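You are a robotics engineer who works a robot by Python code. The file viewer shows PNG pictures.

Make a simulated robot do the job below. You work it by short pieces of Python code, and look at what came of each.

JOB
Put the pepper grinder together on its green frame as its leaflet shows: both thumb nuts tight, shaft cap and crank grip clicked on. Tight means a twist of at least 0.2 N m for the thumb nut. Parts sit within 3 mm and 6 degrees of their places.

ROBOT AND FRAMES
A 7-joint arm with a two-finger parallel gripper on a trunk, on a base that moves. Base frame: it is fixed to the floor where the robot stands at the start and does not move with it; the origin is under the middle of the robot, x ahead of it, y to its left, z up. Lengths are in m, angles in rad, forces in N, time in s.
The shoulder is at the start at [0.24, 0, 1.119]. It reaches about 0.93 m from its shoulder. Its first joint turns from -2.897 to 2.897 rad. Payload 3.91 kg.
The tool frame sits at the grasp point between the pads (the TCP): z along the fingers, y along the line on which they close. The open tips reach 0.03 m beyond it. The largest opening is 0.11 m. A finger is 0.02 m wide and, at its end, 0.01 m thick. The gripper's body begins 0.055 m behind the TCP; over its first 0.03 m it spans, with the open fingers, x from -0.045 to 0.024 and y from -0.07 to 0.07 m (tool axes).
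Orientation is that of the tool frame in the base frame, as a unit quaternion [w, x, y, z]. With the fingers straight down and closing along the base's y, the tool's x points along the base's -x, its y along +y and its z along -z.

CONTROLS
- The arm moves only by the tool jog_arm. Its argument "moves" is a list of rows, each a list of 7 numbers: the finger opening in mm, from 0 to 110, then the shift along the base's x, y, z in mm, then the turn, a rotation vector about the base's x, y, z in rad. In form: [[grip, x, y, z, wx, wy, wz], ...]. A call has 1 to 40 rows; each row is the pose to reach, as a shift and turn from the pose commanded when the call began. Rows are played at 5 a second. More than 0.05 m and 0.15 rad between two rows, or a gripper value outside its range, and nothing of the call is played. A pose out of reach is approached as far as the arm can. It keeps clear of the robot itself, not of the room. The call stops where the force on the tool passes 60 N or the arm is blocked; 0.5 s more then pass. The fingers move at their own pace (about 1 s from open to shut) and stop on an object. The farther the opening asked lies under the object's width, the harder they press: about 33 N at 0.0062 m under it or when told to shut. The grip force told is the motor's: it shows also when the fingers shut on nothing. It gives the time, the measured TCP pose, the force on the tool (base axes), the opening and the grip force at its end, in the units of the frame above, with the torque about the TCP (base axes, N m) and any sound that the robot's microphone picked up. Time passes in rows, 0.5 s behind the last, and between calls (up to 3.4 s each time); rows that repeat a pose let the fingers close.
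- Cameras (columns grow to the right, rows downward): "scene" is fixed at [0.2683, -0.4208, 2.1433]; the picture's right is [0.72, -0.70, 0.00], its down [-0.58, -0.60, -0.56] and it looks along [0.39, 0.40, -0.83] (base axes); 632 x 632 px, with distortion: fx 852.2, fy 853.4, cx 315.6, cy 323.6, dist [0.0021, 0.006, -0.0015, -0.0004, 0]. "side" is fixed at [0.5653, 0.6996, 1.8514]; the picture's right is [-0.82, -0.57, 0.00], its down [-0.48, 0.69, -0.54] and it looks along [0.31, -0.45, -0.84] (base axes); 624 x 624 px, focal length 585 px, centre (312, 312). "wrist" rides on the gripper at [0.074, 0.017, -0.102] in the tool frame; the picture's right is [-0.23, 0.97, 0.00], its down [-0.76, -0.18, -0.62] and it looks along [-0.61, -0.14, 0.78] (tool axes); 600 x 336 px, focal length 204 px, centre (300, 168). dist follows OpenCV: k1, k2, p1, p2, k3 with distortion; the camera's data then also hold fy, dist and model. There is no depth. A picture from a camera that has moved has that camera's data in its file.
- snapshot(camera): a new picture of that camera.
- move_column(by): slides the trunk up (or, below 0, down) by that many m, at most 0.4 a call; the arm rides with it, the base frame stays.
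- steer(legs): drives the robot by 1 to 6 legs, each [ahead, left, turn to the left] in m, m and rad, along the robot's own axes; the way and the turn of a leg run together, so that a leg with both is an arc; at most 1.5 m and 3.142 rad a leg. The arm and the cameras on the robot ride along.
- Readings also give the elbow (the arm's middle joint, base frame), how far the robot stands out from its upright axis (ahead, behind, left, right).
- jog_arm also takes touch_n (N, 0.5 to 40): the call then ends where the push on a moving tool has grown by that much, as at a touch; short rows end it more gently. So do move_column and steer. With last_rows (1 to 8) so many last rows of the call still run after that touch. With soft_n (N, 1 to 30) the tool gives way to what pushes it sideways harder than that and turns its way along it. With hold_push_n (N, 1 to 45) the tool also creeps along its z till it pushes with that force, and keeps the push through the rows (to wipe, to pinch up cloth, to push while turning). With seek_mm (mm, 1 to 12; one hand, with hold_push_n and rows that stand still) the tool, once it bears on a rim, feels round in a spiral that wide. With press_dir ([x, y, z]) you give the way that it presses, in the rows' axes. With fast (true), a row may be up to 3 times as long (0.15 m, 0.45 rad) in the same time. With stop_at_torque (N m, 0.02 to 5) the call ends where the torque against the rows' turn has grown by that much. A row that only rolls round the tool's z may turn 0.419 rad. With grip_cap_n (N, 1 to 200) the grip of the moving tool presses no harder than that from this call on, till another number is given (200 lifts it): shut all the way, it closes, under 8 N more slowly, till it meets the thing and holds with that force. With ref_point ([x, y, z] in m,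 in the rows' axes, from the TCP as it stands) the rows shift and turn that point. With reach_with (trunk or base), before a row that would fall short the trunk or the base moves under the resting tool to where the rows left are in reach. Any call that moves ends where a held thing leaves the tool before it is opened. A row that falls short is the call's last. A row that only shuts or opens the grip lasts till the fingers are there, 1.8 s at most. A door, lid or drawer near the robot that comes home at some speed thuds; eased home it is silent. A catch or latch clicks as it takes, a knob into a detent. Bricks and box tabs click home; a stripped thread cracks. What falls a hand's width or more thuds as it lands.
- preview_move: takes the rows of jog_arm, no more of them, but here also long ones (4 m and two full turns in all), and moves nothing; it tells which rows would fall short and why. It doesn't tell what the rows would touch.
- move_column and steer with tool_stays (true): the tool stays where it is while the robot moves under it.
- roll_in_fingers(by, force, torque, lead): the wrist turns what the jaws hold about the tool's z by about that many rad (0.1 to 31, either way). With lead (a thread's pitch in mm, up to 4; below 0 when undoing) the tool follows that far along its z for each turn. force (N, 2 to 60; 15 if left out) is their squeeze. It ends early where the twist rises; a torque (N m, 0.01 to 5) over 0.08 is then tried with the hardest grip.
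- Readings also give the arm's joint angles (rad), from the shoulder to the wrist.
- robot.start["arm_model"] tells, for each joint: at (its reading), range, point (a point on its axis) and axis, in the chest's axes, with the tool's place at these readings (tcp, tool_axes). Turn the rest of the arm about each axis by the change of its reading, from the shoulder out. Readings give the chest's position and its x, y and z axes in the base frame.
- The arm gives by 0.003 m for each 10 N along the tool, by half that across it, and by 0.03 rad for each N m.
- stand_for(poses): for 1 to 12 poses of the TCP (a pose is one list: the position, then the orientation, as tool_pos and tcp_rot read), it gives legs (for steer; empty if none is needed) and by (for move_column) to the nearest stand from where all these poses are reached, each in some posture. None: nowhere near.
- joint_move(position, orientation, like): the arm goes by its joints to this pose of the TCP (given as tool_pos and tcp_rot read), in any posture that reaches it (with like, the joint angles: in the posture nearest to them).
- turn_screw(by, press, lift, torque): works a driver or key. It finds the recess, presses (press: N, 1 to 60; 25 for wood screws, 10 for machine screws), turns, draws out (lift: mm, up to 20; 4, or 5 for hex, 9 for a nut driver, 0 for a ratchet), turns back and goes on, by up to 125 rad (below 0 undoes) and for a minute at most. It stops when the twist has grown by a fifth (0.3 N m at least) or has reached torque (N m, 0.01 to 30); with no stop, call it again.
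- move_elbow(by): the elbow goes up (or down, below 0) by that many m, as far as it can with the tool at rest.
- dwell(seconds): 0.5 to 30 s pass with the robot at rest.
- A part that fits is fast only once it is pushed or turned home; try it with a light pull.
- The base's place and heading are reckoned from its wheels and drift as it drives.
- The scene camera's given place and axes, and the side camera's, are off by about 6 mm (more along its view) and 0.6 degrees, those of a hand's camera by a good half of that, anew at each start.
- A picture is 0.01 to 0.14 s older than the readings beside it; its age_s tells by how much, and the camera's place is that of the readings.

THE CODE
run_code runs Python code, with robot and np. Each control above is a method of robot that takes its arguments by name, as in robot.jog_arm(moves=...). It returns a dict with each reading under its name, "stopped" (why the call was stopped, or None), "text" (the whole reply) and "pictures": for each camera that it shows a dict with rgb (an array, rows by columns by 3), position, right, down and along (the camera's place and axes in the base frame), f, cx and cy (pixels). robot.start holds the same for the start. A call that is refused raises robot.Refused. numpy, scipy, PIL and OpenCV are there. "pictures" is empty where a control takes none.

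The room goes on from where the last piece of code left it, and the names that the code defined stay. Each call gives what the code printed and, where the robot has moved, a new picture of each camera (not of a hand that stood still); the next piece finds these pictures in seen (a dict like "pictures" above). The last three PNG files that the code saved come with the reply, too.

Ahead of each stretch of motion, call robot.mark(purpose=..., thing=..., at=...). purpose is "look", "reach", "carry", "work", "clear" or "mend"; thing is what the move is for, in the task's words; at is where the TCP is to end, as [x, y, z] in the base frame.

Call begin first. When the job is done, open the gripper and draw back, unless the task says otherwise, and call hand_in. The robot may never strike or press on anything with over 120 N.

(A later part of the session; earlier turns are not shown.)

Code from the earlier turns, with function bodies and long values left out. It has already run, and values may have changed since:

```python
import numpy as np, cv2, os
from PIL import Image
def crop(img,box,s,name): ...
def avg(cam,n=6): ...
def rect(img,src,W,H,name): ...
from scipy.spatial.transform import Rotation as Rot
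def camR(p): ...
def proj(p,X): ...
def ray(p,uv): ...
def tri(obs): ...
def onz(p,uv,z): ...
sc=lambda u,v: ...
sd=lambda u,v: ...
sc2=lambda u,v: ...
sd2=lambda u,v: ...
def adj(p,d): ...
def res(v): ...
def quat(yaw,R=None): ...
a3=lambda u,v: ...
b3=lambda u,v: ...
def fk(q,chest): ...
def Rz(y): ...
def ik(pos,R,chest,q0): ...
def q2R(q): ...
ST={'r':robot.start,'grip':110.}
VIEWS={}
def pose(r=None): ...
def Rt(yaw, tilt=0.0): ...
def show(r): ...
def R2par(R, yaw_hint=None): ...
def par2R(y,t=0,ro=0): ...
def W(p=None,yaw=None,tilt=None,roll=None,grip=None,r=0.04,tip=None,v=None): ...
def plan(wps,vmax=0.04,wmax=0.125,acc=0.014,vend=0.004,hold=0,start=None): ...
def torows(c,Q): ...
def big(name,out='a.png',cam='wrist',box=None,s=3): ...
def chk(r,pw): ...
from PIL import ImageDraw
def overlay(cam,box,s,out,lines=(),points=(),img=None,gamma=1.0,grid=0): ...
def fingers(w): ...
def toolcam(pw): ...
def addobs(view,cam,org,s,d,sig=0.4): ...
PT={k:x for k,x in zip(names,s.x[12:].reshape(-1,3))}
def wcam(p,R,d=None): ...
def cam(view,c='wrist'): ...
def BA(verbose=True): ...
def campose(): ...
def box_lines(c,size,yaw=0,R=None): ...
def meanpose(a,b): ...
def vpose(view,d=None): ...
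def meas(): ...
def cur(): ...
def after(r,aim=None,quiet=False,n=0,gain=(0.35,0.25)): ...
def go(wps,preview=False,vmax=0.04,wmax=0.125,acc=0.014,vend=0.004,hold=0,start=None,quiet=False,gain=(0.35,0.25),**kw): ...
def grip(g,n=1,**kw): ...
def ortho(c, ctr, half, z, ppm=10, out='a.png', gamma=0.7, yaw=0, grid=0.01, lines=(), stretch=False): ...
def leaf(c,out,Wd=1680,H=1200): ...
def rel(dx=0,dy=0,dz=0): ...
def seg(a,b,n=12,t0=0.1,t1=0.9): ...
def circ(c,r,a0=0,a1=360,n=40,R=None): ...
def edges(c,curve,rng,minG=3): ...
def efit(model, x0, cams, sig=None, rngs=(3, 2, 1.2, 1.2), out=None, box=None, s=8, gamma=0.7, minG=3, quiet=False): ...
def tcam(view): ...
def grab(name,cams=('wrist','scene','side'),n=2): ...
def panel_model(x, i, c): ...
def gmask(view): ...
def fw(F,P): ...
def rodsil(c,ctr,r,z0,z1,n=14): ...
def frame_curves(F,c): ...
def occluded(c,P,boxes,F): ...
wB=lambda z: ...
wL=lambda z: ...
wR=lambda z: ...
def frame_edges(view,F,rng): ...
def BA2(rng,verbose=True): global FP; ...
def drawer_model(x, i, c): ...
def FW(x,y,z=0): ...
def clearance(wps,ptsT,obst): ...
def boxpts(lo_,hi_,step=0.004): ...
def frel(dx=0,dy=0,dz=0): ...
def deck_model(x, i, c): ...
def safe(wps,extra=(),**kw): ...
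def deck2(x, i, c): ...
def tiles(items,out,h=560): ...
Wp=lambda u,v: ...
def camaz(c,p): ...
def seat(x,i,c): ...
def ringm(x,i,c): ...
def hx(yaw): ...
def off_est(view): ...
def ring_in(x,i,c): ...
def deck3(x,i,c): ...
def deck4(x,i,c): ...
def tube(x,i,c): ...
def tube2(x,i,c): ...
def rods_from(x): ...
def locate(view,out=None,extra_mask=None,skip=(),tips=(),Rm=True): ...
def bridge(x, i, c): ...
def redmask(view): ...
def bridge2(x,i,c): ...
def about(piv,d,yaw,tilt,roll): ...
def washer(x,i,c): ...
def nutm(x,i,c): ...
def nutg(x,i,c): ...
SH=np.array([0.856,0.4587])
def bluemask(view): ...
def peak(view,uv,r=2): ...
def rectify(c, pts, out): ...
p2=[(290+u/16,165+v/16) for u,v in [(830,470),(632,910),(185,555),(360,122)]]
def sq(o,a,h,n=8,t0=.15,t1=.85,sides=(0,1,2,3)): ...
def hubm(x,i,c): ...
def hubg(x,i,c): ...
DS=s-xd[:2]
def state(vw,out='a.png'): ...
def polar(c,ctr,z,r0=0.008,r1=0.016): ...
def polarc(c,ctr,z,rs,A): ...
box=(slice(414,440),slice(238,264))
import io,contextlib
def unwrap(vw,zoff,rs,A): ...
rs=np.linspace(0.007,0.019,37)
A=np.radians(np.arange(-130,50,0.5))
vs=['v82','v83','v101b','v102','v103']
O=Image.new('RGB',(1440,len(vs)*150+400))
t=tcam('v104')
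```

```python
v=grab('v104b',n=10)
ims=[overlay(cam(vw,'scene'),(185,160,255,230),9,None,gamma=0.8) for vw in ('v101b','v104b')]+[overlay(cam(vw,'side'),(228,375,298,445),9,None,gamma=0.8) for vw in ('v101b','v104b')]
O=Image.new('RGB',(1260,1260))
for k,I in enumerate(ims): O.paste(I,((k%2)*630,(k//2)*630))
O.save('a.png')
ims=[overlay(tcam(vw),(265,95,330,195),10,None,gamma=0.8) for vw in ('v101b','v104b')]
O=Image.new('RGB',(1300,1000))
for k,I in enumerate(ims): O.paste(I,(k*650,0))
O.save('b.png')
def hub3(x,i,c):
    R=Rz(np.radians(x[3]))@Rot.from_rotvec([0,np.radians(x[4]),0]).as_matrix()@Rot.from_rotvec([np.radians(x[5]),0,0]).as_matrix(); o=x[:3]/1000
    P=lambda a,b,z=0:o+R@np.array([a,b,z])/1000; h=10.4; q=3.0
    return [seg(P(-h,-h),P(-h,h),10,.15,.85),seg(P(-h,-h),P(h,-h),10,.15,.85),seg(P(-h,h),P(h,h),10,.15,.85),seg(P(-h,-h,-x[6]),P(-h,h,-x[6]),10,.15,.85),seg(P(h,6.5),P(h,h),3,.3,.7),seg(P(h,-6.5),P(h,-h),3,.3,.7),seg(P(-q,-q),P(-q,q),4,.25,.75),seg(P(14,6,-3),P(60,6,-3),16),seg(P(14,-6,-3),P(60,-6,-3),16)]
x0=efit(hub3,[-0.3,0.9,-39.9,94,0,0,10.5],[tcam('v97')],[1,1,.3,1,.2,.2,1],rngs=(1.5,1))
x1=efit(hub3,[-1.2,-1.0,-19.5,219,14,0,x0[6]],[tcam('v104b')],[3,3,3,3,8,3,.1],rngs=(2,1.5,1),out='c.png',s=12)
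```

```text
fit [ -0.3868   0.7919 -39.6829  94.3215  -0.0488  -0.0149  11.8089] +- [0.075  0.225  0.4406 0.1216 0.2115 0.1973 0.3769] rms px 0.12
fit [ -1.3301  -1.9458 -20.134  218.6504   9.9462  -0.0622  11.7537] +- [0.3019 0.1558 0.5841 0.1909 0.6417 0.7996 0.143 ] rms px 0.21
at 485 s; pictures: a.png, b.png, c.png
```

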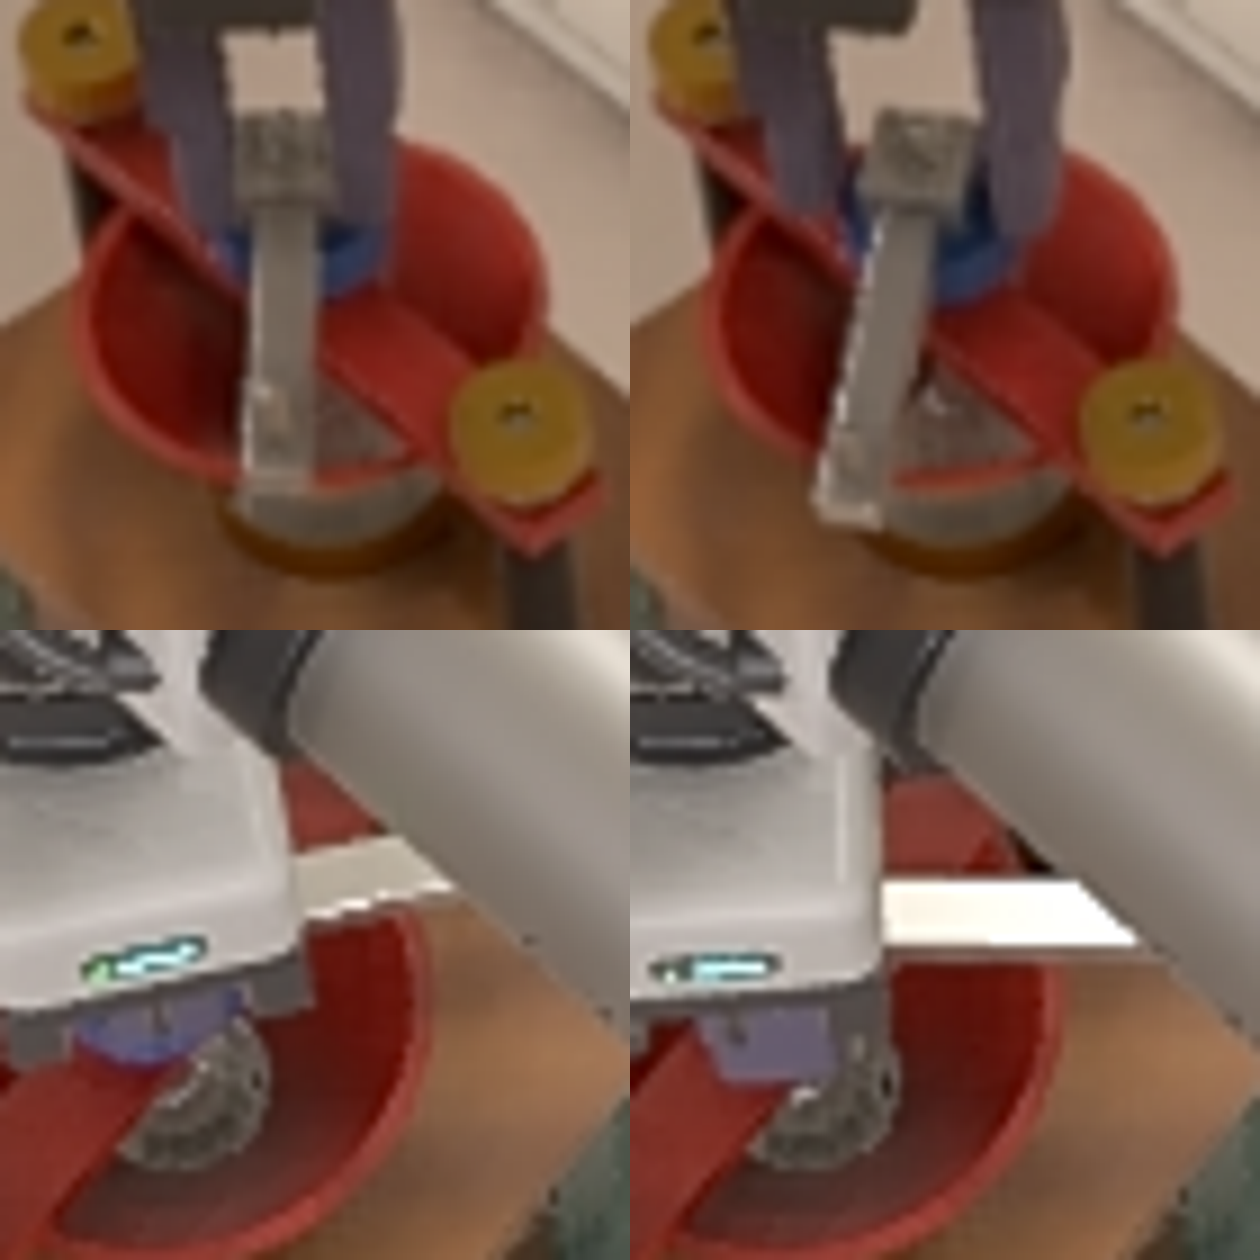

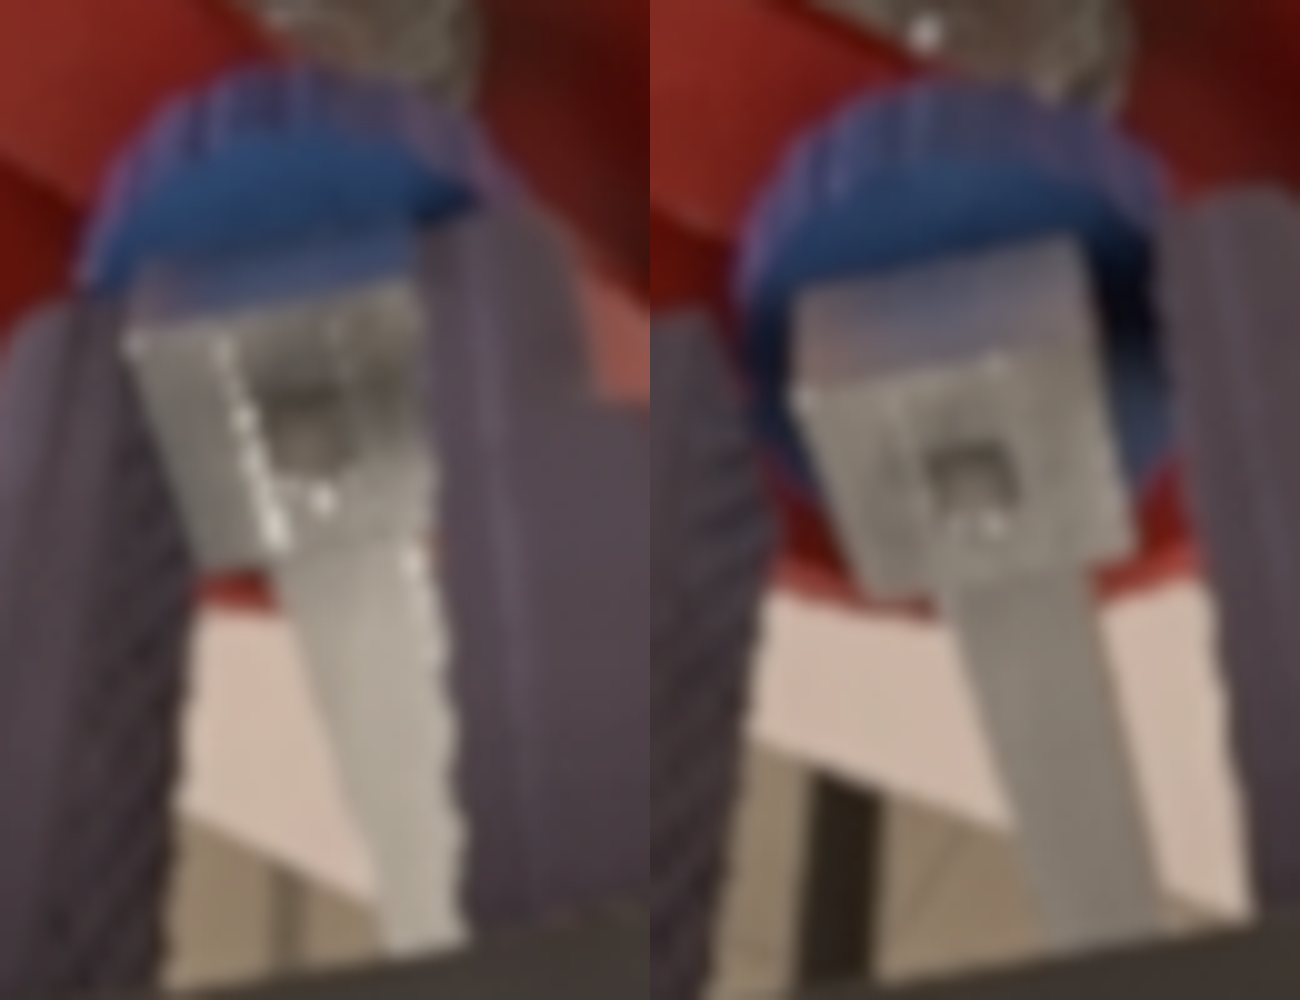

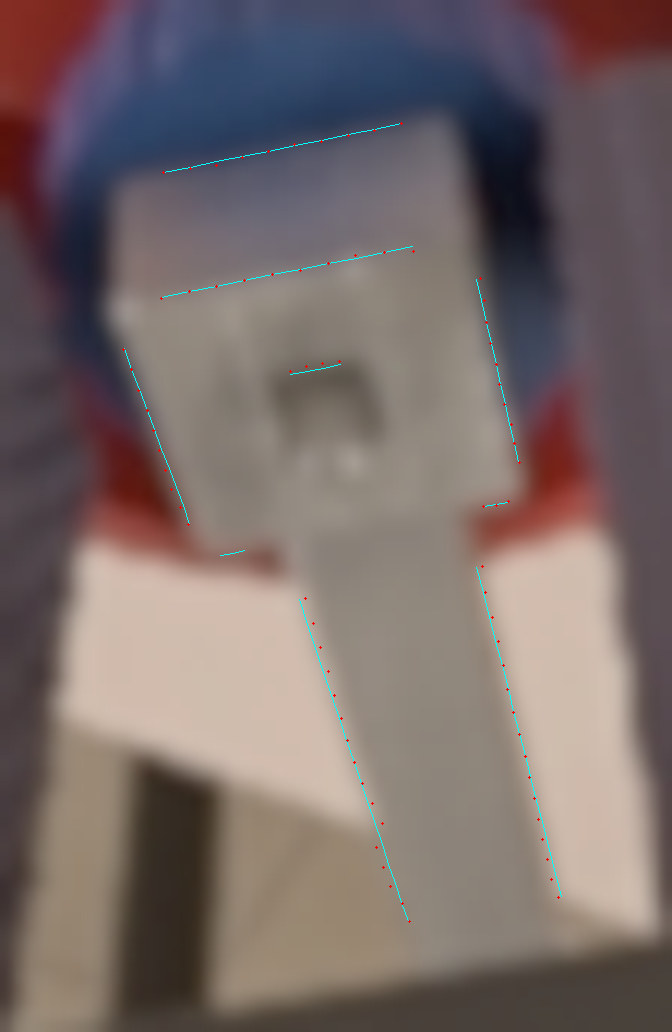

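```python
# leaflet plane from the FROM ABOVE corners seen by scene and wrist
ca=cam('v95'); cb=cam('v93','scene')
Pw=np.array([tri([(ca,a),(cb,b)]) if False else None for a,b in zip(p2,p2)]) if False else None
best=[]
for k in VIEWS:
    if 'wrist' not in VIEWS[k]: continue
    try: c=cam(k)
    except Exception: continue
    P=np.array([[1.04,0.68,0.875]]); 
    if (P[0]-c['position'])@c['along']<0.05: continue
    uv=proj(c,P)[0]; 
    if 20<uv[0]<580 and 20<uv[1]<215: best.append((round(float((P[0]-c['position'])@c['along']),3),k,uv.round()))
print(sorted(best)[:25])
```

```text
[(0.3, 'v31', array([114., 156.])), (0.3, 'v32', array([114., 156.])), (0.301, 'v33', array([115., 156.])), (0.315, 'v30', array([122., 150.])), (0.35, 'v76', array([475., 184.])), (0.362, 'v85', array([212., 193.])), (0.363, 'v62', array([219., 199.])), (0.374, 'v61', array([222., 193.])), (0.383, 'v84', array([351., 204.])), (0.389, 'v60', array([224., 185.])), (0.405, 'v4', array([258., 214.])), (0.426, 'v94', array([239., 210.])), (0.427, 'v22', array([239., 209.])), (0.427, 'v89', array([239., 210.])), (0.437, 'v51', array([240., 205.])), (0.458, 'v88', array([243., 196.])), (0.464, 'v93', array([243., 193.]))]
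at 485 s; pictures: none, as the robot has not moved
```

```python
pa=[(45+u/8,v/8) for u,v in [(52,215),(605,113),(980,690),(605,865)]]
Q=np.array([tri([(ca,a),(cb,b)])[0] for a,b in zip(pa,p2)]); print(Q)
ex=((Q[0]-Q[3])+(Q[1]-Q[2])); ex/=np.linalg.norm(ex); ey=((Q[1]-Q[0])+(Q[2]-Q[3])); ey-=ex*(ey@ex); ey/=np.linalg.norm(ey); o=Q.mean(0)
def leaf(c,u0,u1,v0,v1,ppm=5):
    U,V_=np.meshgrid(np.arange(u0,u1,1/ppm),np.arange(v0,v1,1/ppm)); P=o+U.reshape(-1,1)/1000*ex+V_.reshape(-1,1)/1000*ey
    uv=(proj(c,P)-0.5).astype(np.float32); im=cv2.remap(c['rgb'],uv[:,0].reshape(U.shape),uv[:,1].reshape(U.shape),cv2.INTER_CUBIC)
    return Image.fromarray((255*(im/255.)**0.85).astype(np.uint8))
ims=[leaf(c,-340,-60,-65,55) for c in (cam('v101b','side'),cam('v104b','scene'),cam('v62'))]
O=Image.new('RGB',(1400,1800))
for k,I in enumerate(ims): O.paste(I,(0,k*600))
O.save('a.png')
```

```text
[[1.0584 0.3467 0.911 ]
 [1.0263 0.3467 0.8573]
 [1.0255 0.4257 0.8578]
 [1.0563 0.426  0.9118]]
at 485 s; pictures: a.png
```

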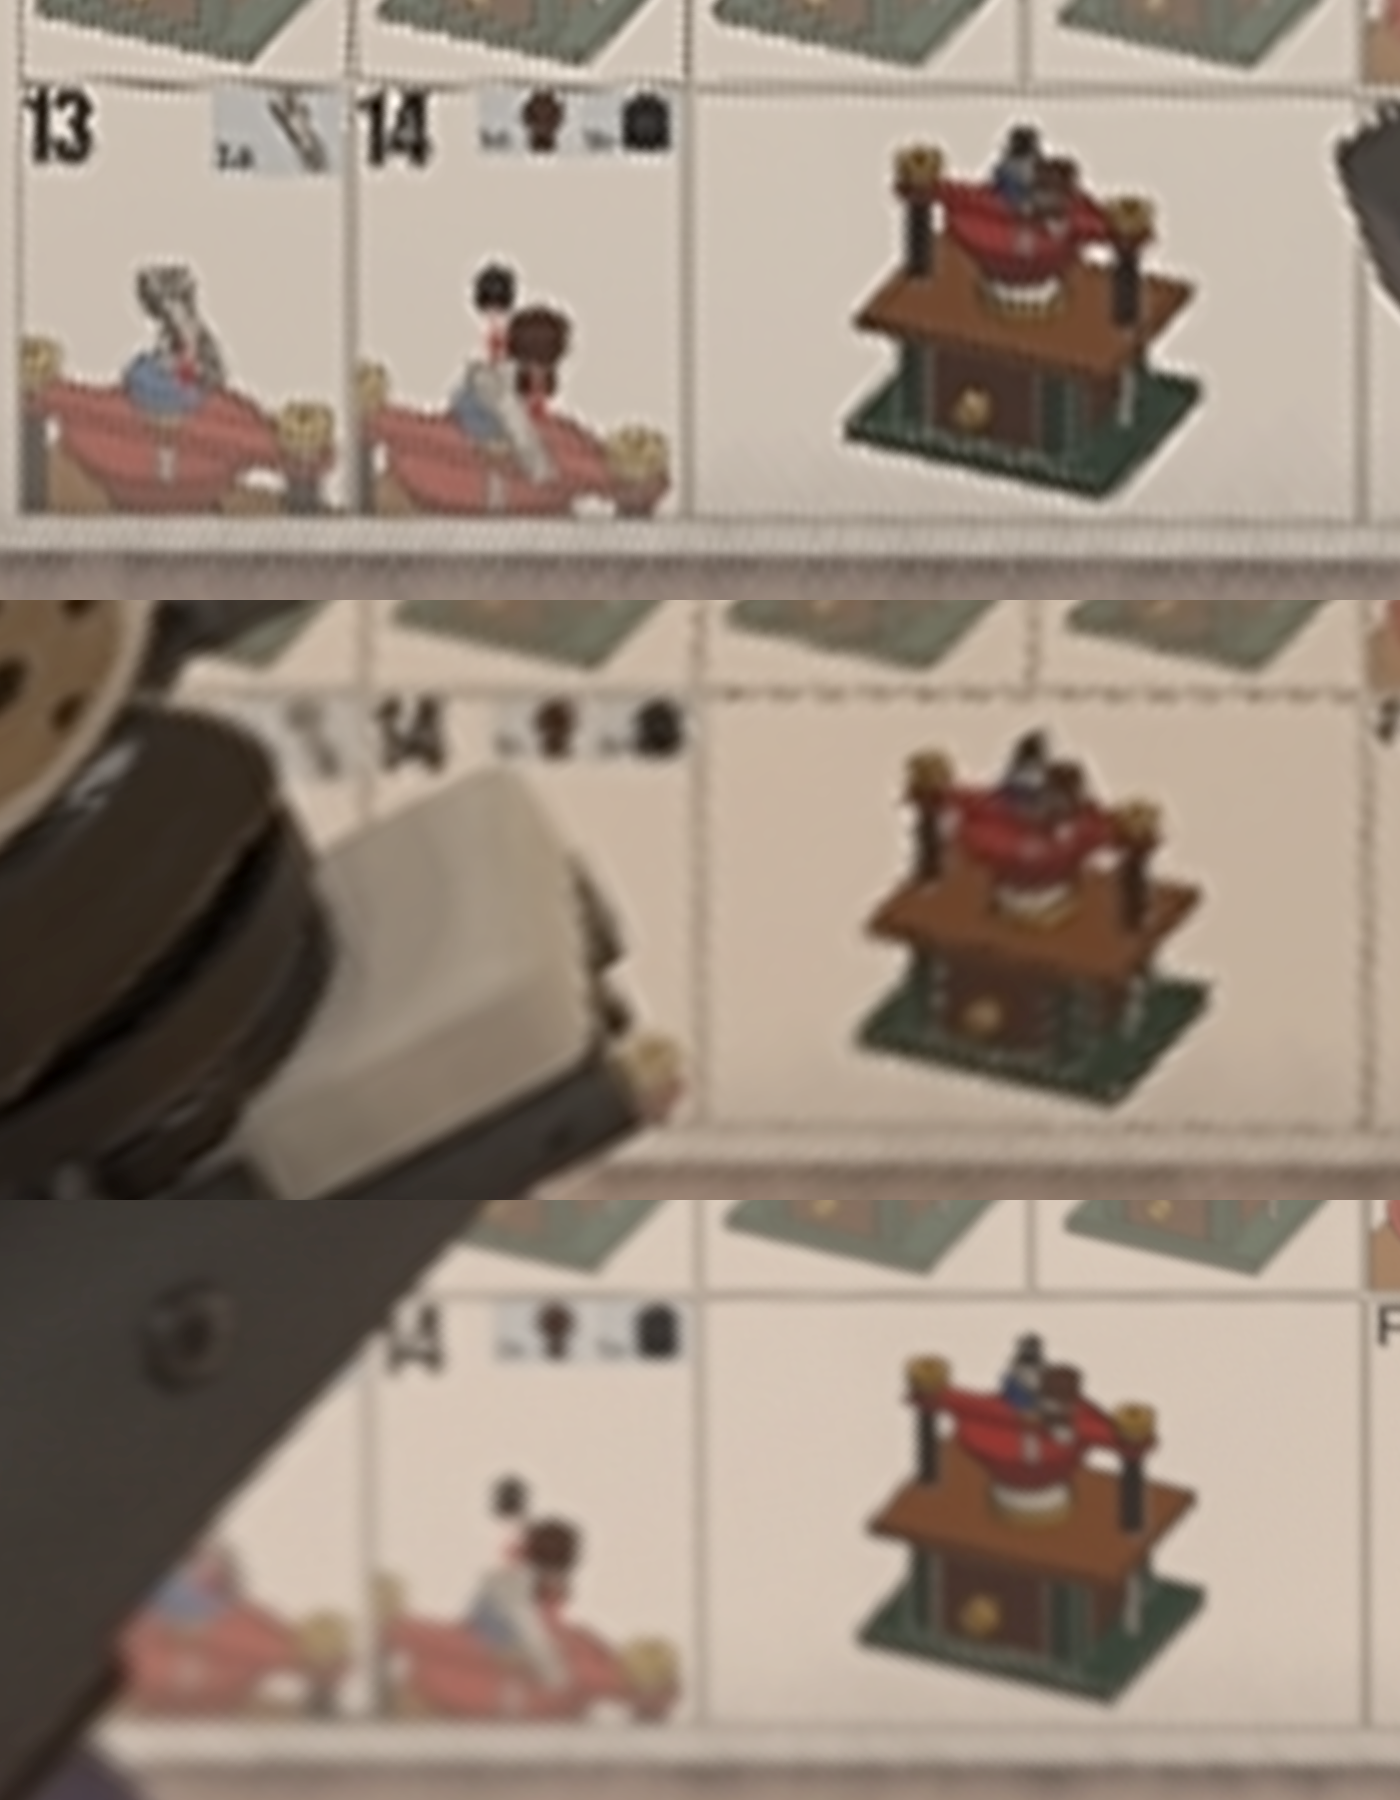

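```python
b=np.array(PT['cap'])
robot.mark(purpose='reach',thing='shaft cap',at=[b[0],b[1],0.885])
c=cur()
wps=[W([c[0],c[1],1.11],r=0.03),W([0.87,0.27,1.11],grip=28,tilt=0,roll=0,r=0.10),W([0.87,-0.03,1.02],yaw=200,r=0.1),W([b[0],b[1],0.96],r=0.045),W([b[0],b[1],0.903])]
r=safe(wps,vmax=0.045,vend=0.004)
v=grab('v105',n=5); print(r['elbow'])
t=tcam('v105')
ims=[overlay(t,(272,100,322,150),14,None,gamma=0.55),overlay(cam('v91'),(203,50,253,100),14,None,gamma=0.55),overlay(cam('v105','scene'),(185,160,255,230),10,None,gamma=0.8),overlay(cam('v105','side'),(228,375,298,445),10,None,gamma=0.8)]
O=Image.new('RGB',(1400,1400))
for k,I in enumerate(ims): O.paste(I,((k%2)*700,(k//2)*700))
O.save('a.png')
```

```text
t 490.0 stop None | tcp [ 0.8142 -0.3493  0.903 ] tip [ 0.8143 -0.3492  0.873 ] yaw -159.61 z [ 0.0036  0.0027 -1.    ] 
   F [0.2, -0.1, 0.8] T [0.01, 0.0, 0.03] w 0.0279 gf 0.0 q [0.253, 1.721, 1.765, 1.511, 1.408, 1.393, -2.089]
    ["joints allow a turn about the tool's z of: [5.061, -0.873]"]
    meas [  0.8145  -0.349    0.9032 200.2809   0.1872   0.0982] err mm [-1.   -0.47  0.19] deg [0.28 0.19 0.1 ] rd-m [-0.3 -0.3 -0.2] 24 rows
[0.8385, 0.0056, 1.1692]
at 490 s; pictures: scene, wrist, side, a.png
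```

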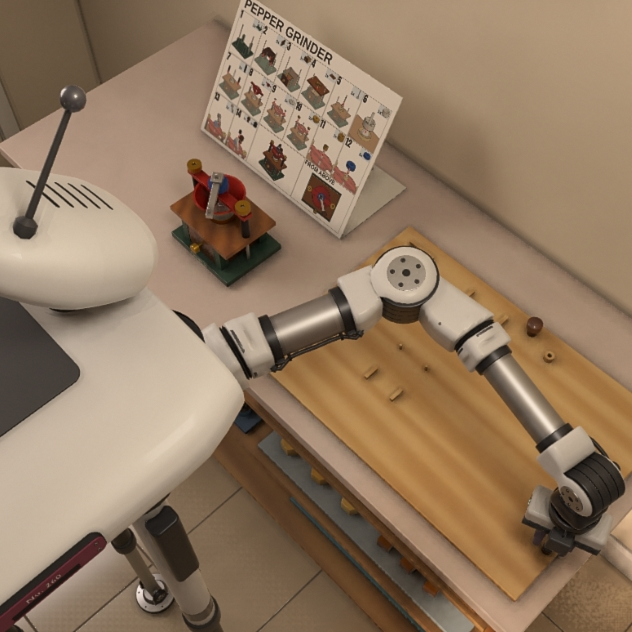

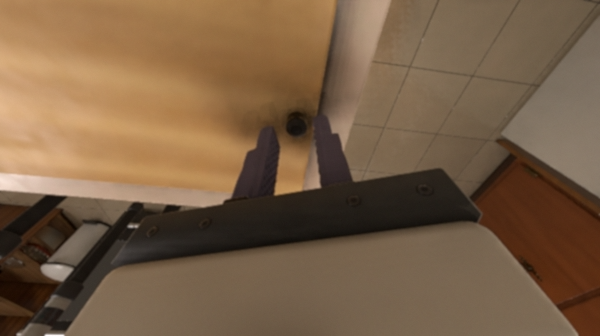

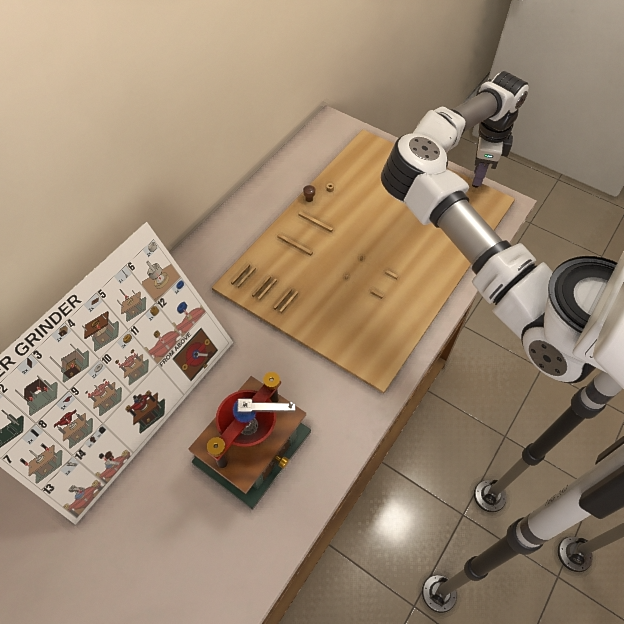

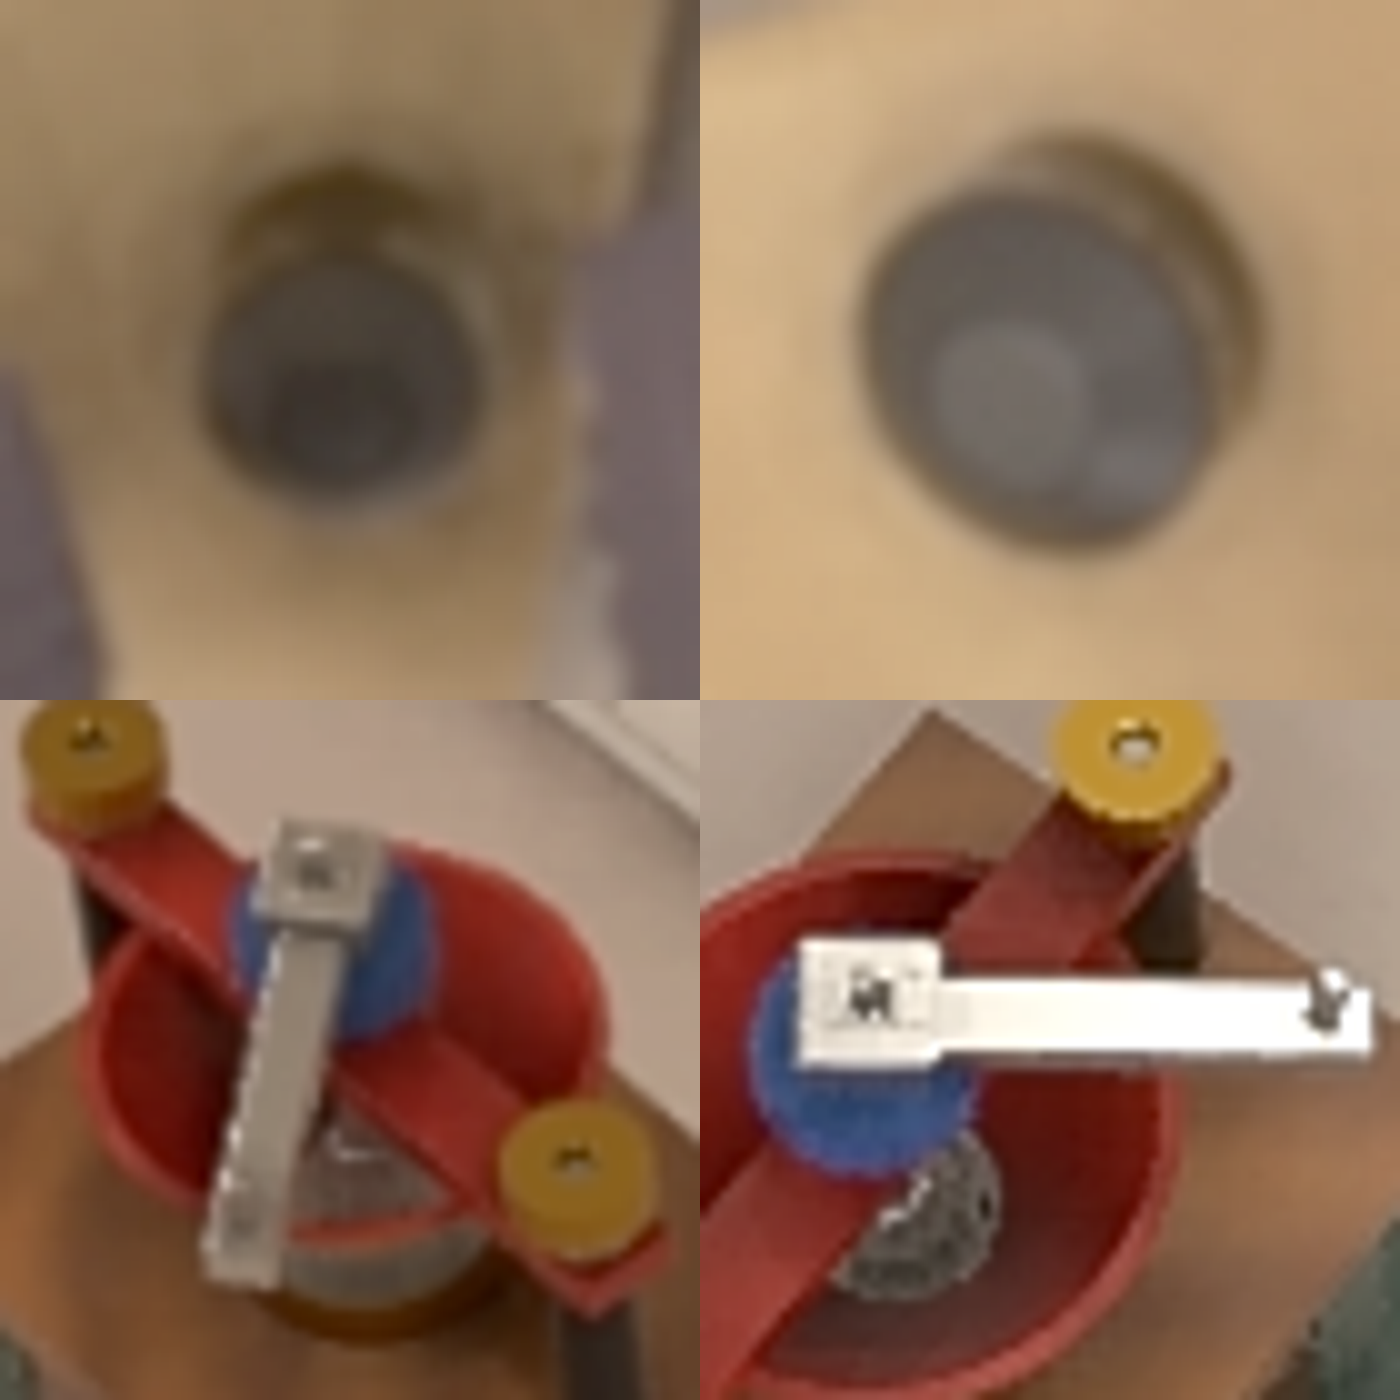

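```python
def capm(x,i,c):
    o=x[:3]/1000; az=camaz(c,o)
    return [circ(o,x[3]/1000,n=36),circ(o+[0,0,x[5]/1000],x[4]/1000,n=20),circ(o-[0,0,x[6]/1000],x[3]/1000,az-50,az+50,12)]
xx=efit(capm,[815.2,-348.6,861,8,4,3,12],[cam('v105'),cam('v91'),cam('v92')],[2,2,2,.5,1,1.5,2],rngs=(2,1.5,1),out='a.png',s=14,gamma=0.55)
t=tcam('v105')
xc=efit(capm,np.r_[xx[:3]-vpose('v105')[0]*1000,xx[3:]],[t],[2,2,.3,.2,.2,.2,.3],rngs=(2,1.5,1),out='b.png',s=14,gamma=0.55)
```

```text
fit [ 814.0923 -349.2337  862.7862    8.2052    3.645     3.799    11.6571] +- [0.0433 0.0621 0.1348 0.0474 0.0883 0.2742 0.2755] rms px 0.45
fit [ -0.4362  -0.2997 -40.4074   8.1299   4.4031   5.3973  11.5897] +- [0.18   0.0782 0.2984 0.0653 0.1536 0.3993 0.2429] rms px 0.42
at 490 s; pictures: b.png
```

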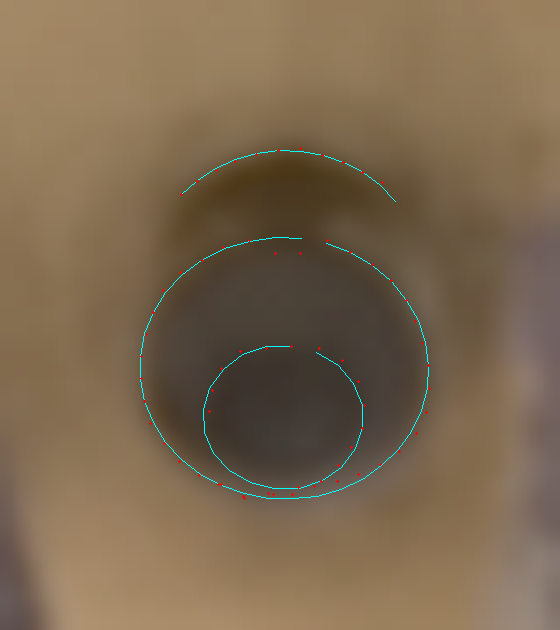

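```python
ST['est'][4]=0.13
r=go([W(rel(-0.6,-0.4,-18.4),tilt=0,roll=0,grip=23)],vmax=0.006,vend=0.002,touch_n=4)
assert not r['stopped']
v=grab('v106',cams=('wrist',),n=4)
xc0=efit(capm,np.r_[0,0,xx[2]-cur()[2]*1000,8.15,4,4.5,11.7],[tcam('v106')],[2,2,.3,.2,.3,.5,.5],rngs=(2,1.5,1),out='a.png',s=14,gamma=0.55)
r=grip(0,1)
v=grab('v107',cams=('wrist',),n=4)
def capg(x,i,c):
    o=x[:3]/1000; az=camaz(c,o)
    return [circ(o,x[3]/1000,az-45,az+45,12),circ(o,x[3]/1000,az+140,az+220,12),circ(o-[0,0,x[6]/1000],x[3]/1000,az-45,az+45,12)]
xc=efit(capg,xc0,[tcam('v107')],[2,2,.2,.1,.1,.1,.3],rngs=(2,1.5,1),out='b.png',s=14,gamma=0.55)
```

```text
t 491.2 stop None | tcp [ 0.8164 -0.3484  0.885 ] tip [ 0.8163 -0.3484  0.855 ] yaw -160.08 z [-0.0039 -0.0007 -1.    ] 
   F [0.4, -0.9, -0.1] T [0.0, -0.01, 0.01] w 0.0224 gf 0.0 q [0.253, 1.695, 1.784, 1.51, 1.429, 1.367, -2.084]
    ["joints allow a turn about the tool's z of: [5.061, -0.873]"]
    meas [  0.8163  -0.3487   0.8845 199.9372  -0.1628  -0.0168] err mm [ 1.8   0.41 -0.21] deg [-0.13 -0.16 -0.02] rd-m [0.1 0.3 0.5] 4 rows
fit [ -0.4833  -0.7355 -21.8044   8.0413   4.5216   4.8439  11.6282] +- [0.2073 0.0907 0.2981 0.0829 0.1743 0.3571 0.2641] rms px 0.22
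t 491.7 stop None | tcp [ 0.8163 -0.3485  0.885 ] tip [ 0.8162 -0.3485  0.855 ] yaw -160.08 z [-0.002  -0.0003 -1.    ] 
   F [0.1, 0.4, -0.4] T [-0.02, -0.01, 0.03] w 0.0157 gf 32.6 q [0.253, 1.695, 1.784, 1.51, 1.429, 1.367, -2.084]
    ['mean force: [-0.16, 0.1, 0.14]', "joints allow a turn about the tool's z of: [5.061, -0.873]"]
    meas [  0.8163  -0.3488   0.8844 199.9374  -0.1012  -0.0231] err mm [ 1.13  0.22 -0.14] deg [-0.1  -0.06 -0.02] rd-m [0.  0.3 0.6] 0 rows
fit [ -0.1263  -0.3354 -21.8162   7.7094   4.5216   4.8439  11.5567] +- [0.1618 0.1593 0.2006 0.0978 0.1    0.1    0.2234] rms px 0.35
at 492 s; pictures: scene, wrist, side, a.png, b.png
```

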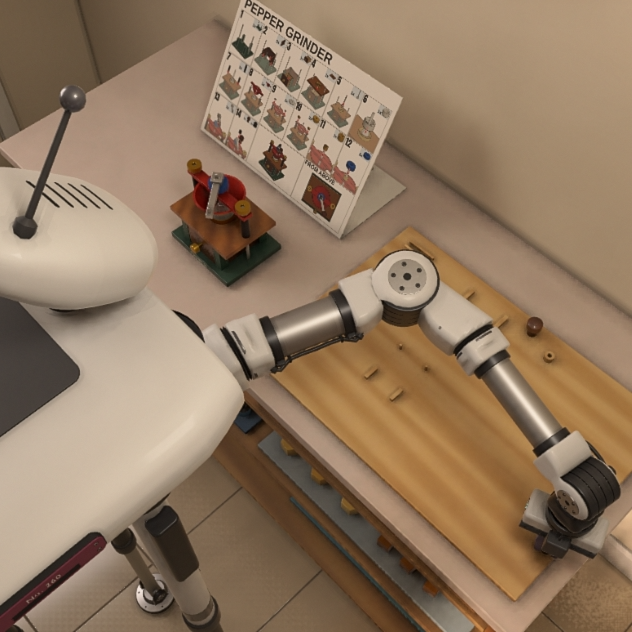

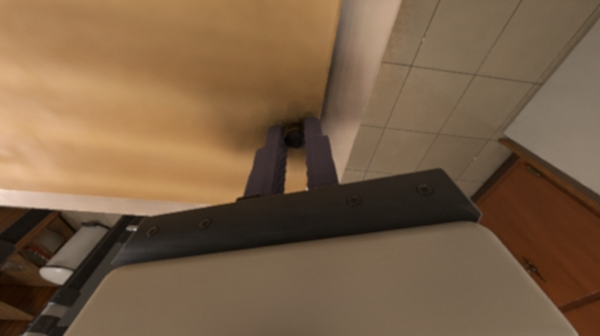

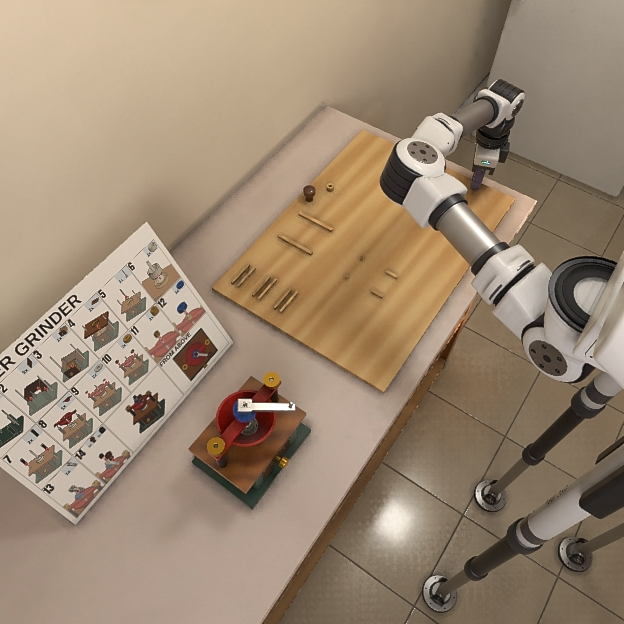

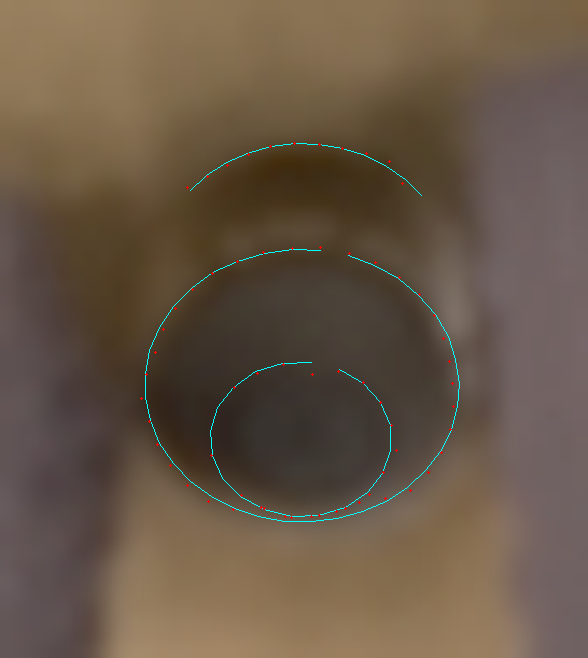

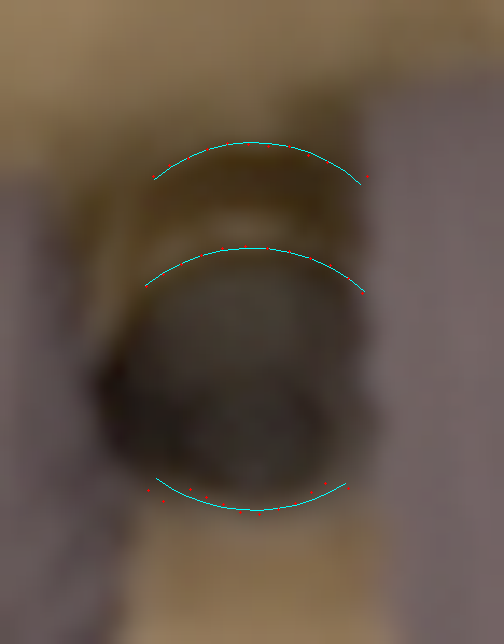

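```python
hd=lambda a:np.array([np.cos(np.radians(a)),np.sin(np.radians(a))])
CAPOFF=1.3
tipw=SH+np.array([-0.4,-0.5])/1000+hd(219)*0.0012
tgt=np.r_[tipw-hd(224)*CAPOFF/1000,1.0915]
robot.mark(purpose='carry',thing='shaft cap',at=[tgt[0],tgt[1],1.058])
wps=[W(rel(0,0,70),r=0.05),W([0.87,-0.03,1.03],r=0.1),W([0.87,0.30,1.122],yaw=224,r=0.08),W([tgt[0],tgt[1],1.124],r=0.025),W(tgt,tilt=0,roll=0)]
r=safe(wps,vmax=0.045,vend=0.003)
v=grab('v108',n=8); print(r['elbow'])
t=tcam('v108')
xd=locate('v108','b.png',extra_mask=redmask('v108')|bluemask('v108'))
sh=xd[:2]+DS; z=xd[2]+109.0; print(sh,z)
xk=efit(hub3,np.r_[sh+hd(219)*2.4,z-6.6,218.7,10,0,11.75],[t],[2,2,1,2,2,2,.1],rngs=(2,1.5,1))
overlay(t,(272,85,322,155),15,'a.png',lines=[circ(np.r_[sh+hd(219)*1.2,z]/1000,0.0025)]+hub3(xk,0,t)+capg(np.r_[hd(224)*CAPOFF,-23.2,8.1,4,4,11.6],0,t),gamma=0.7)
overlay(t,(272,85,322,155),15,'c.png',gamma=0.7)
```

```text
t 497.0 stop None | tcp [0.8542 0.4593 1.0917] tip [0.8539 0.4593 1.0617] yaw -135.95 z [-0.0089  0.0007 -1.    ] 
   F [0.8, 0.4, -0.8] T [0.02, 0.0, 0.01] w 0.0157 gf 32.6 q [-1.665, 1.82, 1.325, 1.756, 1.278, 1.766, -0.918]
    ["joints allow a turn about the tool's z of: [3.84, -1.396]"]
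    meas [  0.8545   0.4589   1.092  223.9762  -0.2842   0.4171] err mm [-1.12  0.56  0.47] deg [-0.02 -0.28  0.42] rd-m [-0.3  0.4 -0.3] 24 rows
[0.5005, 0.4787, 1.2213]
fit [   2.9096   -1.2566 -169.3441   -0.7188] +- [0.0729 0.0747 0.2198 0.08  ] rms px 0.31
[ 2.1285 -2.1114] -60.344084335497286
fit [ -0.1144  -3.6283 -65.793  218.6083   8.0461   1.2595  11.7479] +- [0.4215 0.2501 1.2574 0.216  0.7487 1.3818 0.0999] rms px 0.29
at 497 s; pictures: scene, wrist, side, b.png, a.png, c.png
```

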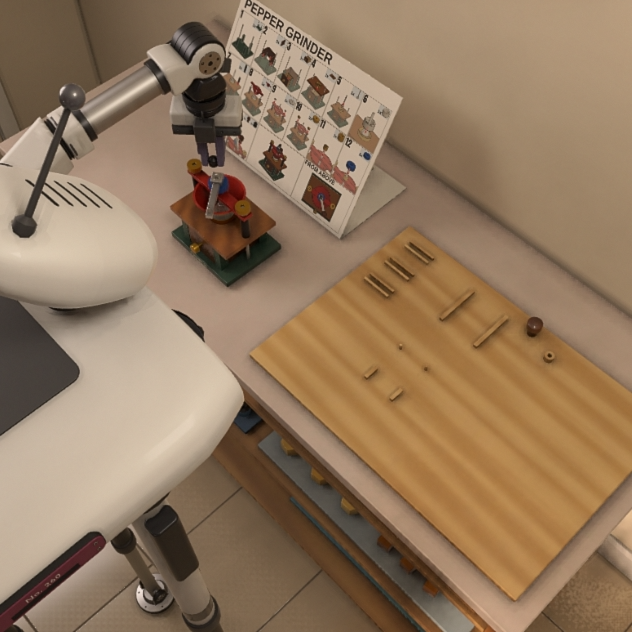

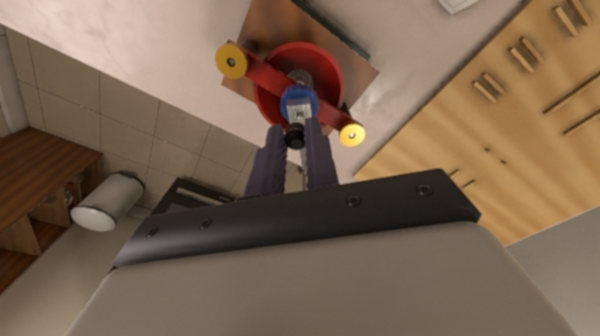

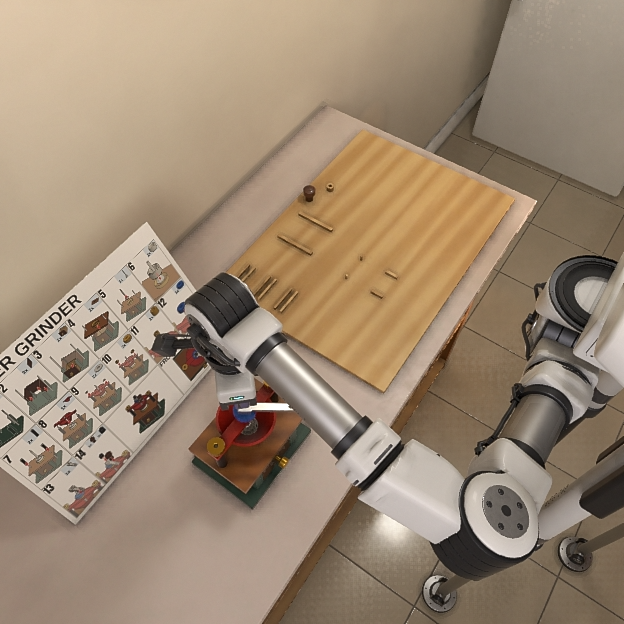

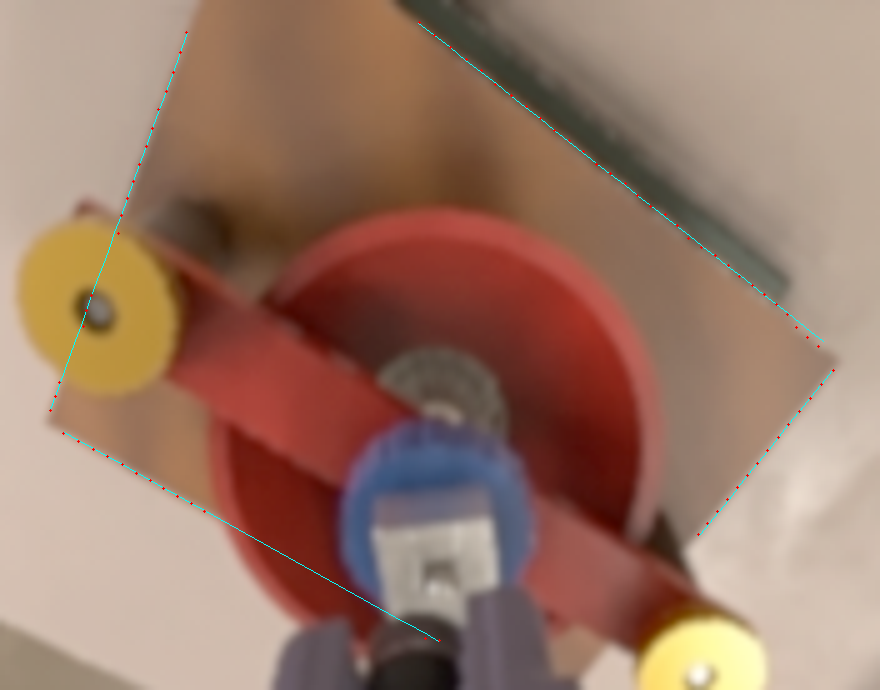

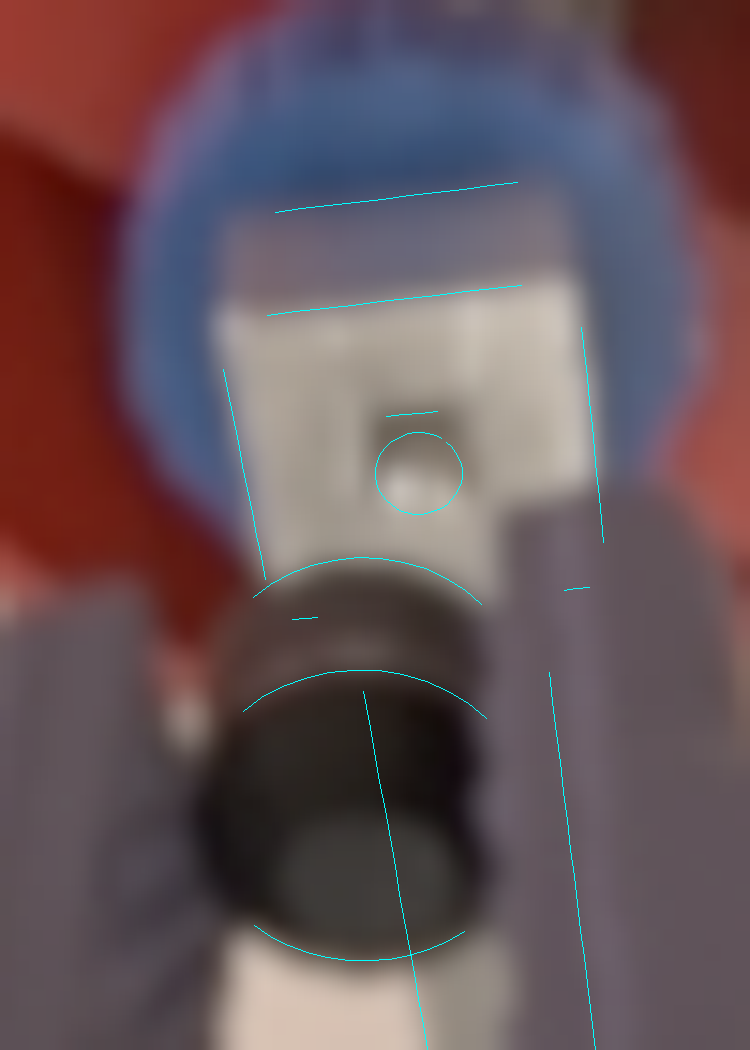

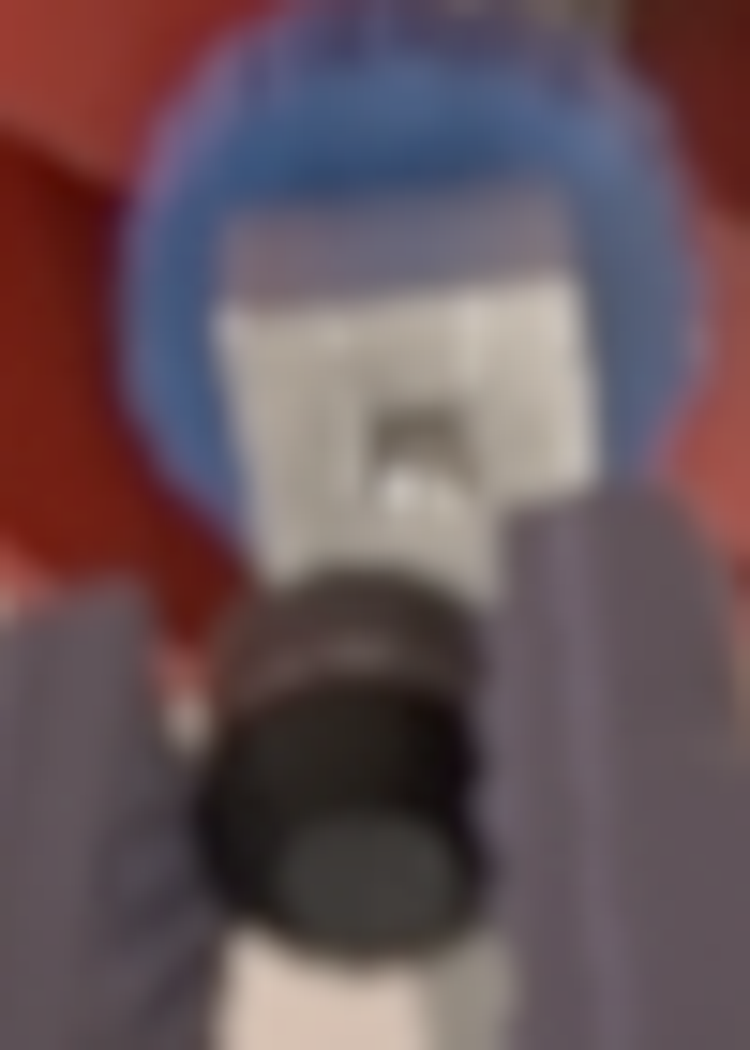

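```python
tip=onz(t,(272+419/15,85+501/15),z/1000)[:2]*1000
tip=tip-hd(224)*0.25
DT=tip-xd[:2]; print('tip',tip,'rel deck',DT,'lean',DT-DS)
xc=efit(capm,np.r_[hd(224)*1.7,-23.2,8.1,4.4,4.8,11.6],[t],[1,1,.1,.1,.2,.3,.2],rngs=(1.5,1),out='b.png',s=14,gamma=0.55)
cc=hd(224)*1.7+hd(314)*0.1
d=tip-cc; print(d)
ST['est'][4]=-0.2; ST['est'][5]=0.3
r=go([W(rel(d[0],d[1],-16),tilt=0,roll=0,r=0.004),W(rel(d[0],d[1],-23))],vmax=0.01,vend=0.002,touch_n=3)
v=grab('v109',cams=('wrist',),n=6)
t=tcam('v109')
xd=locate('v109',None,extra_mask=redmask('v109')|bluemask('v109'))
tip=xd[:2]+DT; z=xd[2]+109.0; print('tip',tip,z,'cap',cc,'d',tip-cc)
xk2=efit(hub3,np.r_[xk[:2]-(DT*0)+(xd[:2]-np.array([2.9096,-1.2566])),z-6,218.7,9,0,11.75],[t],[2,2,.5,1,1,1,.1],rngs=(1.5,1))
overlay(t,(272,90,322,160),15,'a.png',lines=[circ(np.r_[tip,z]/1000,0.0025)]+hub3(xk2,0,t)[:4]+capg(np.r_[cc,-23.2,8.1,4,4,11.6],0,t),gamma=0.7)
```

```text
tip [-0.0581 -3.5685] rel deck [-2.9678 -2.3119] lean [-2.1866 -1.4571]
fit [ -1.3675  -1.1067 -23.1965   8.238    4.4098   6.1676  11.579 ] +- [0.0871 0.0916 0.1    0.0624 0.0952 0.2245 0.1658] rms px 0.48
[ 1.0953 -2.3156]
t 498.3 stop None | tcp [0.8573 0.4565 1.0679] tip [0.8573 0.4564 1.0379] yaw -135.95 z [-0.0011 -0.0026 -1.    ] 
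   F [-0.1, 0.4, -0.4] T [-0.05, 0.0, 0.0] w 0.0157 gf 32.7 q [-1.67, 1.791, 1.353, 1.787, 1.304, 1.73, -0.932]
    ["joints allow a turn about the tool's z of: [3.84, -1.745]"]
    meas [  0.857    0.4564   1.0691 223.9255  -0.1455  -0.0685] err mm [0.67 0.21 0.47] deg [-0.07 -0.15 -0.07] rd-m [ 0.3  0.1 -1.2] 3 rows
fit [   0.7539    2.1621 -146.9186   -0.7365] +- [0.0884 0.0823 0.2557 0.1186] rms px 0.32
tip [-2.2139 -0.1498] -37.91855478791254 cap [-1.1534 -1.2529] d [-1.0605  1.1031]
fit [ -2.14    -1.5074 -43.8566 217.8574  10.5217  -0.0552  11.7526] +- [0.2114 0.1537 0.4905 0.2366 0.8287 0.8126 0.1   ] rms px 0.47
at 498 s; pictures: scene, wrist, side, b.png, a.png
```

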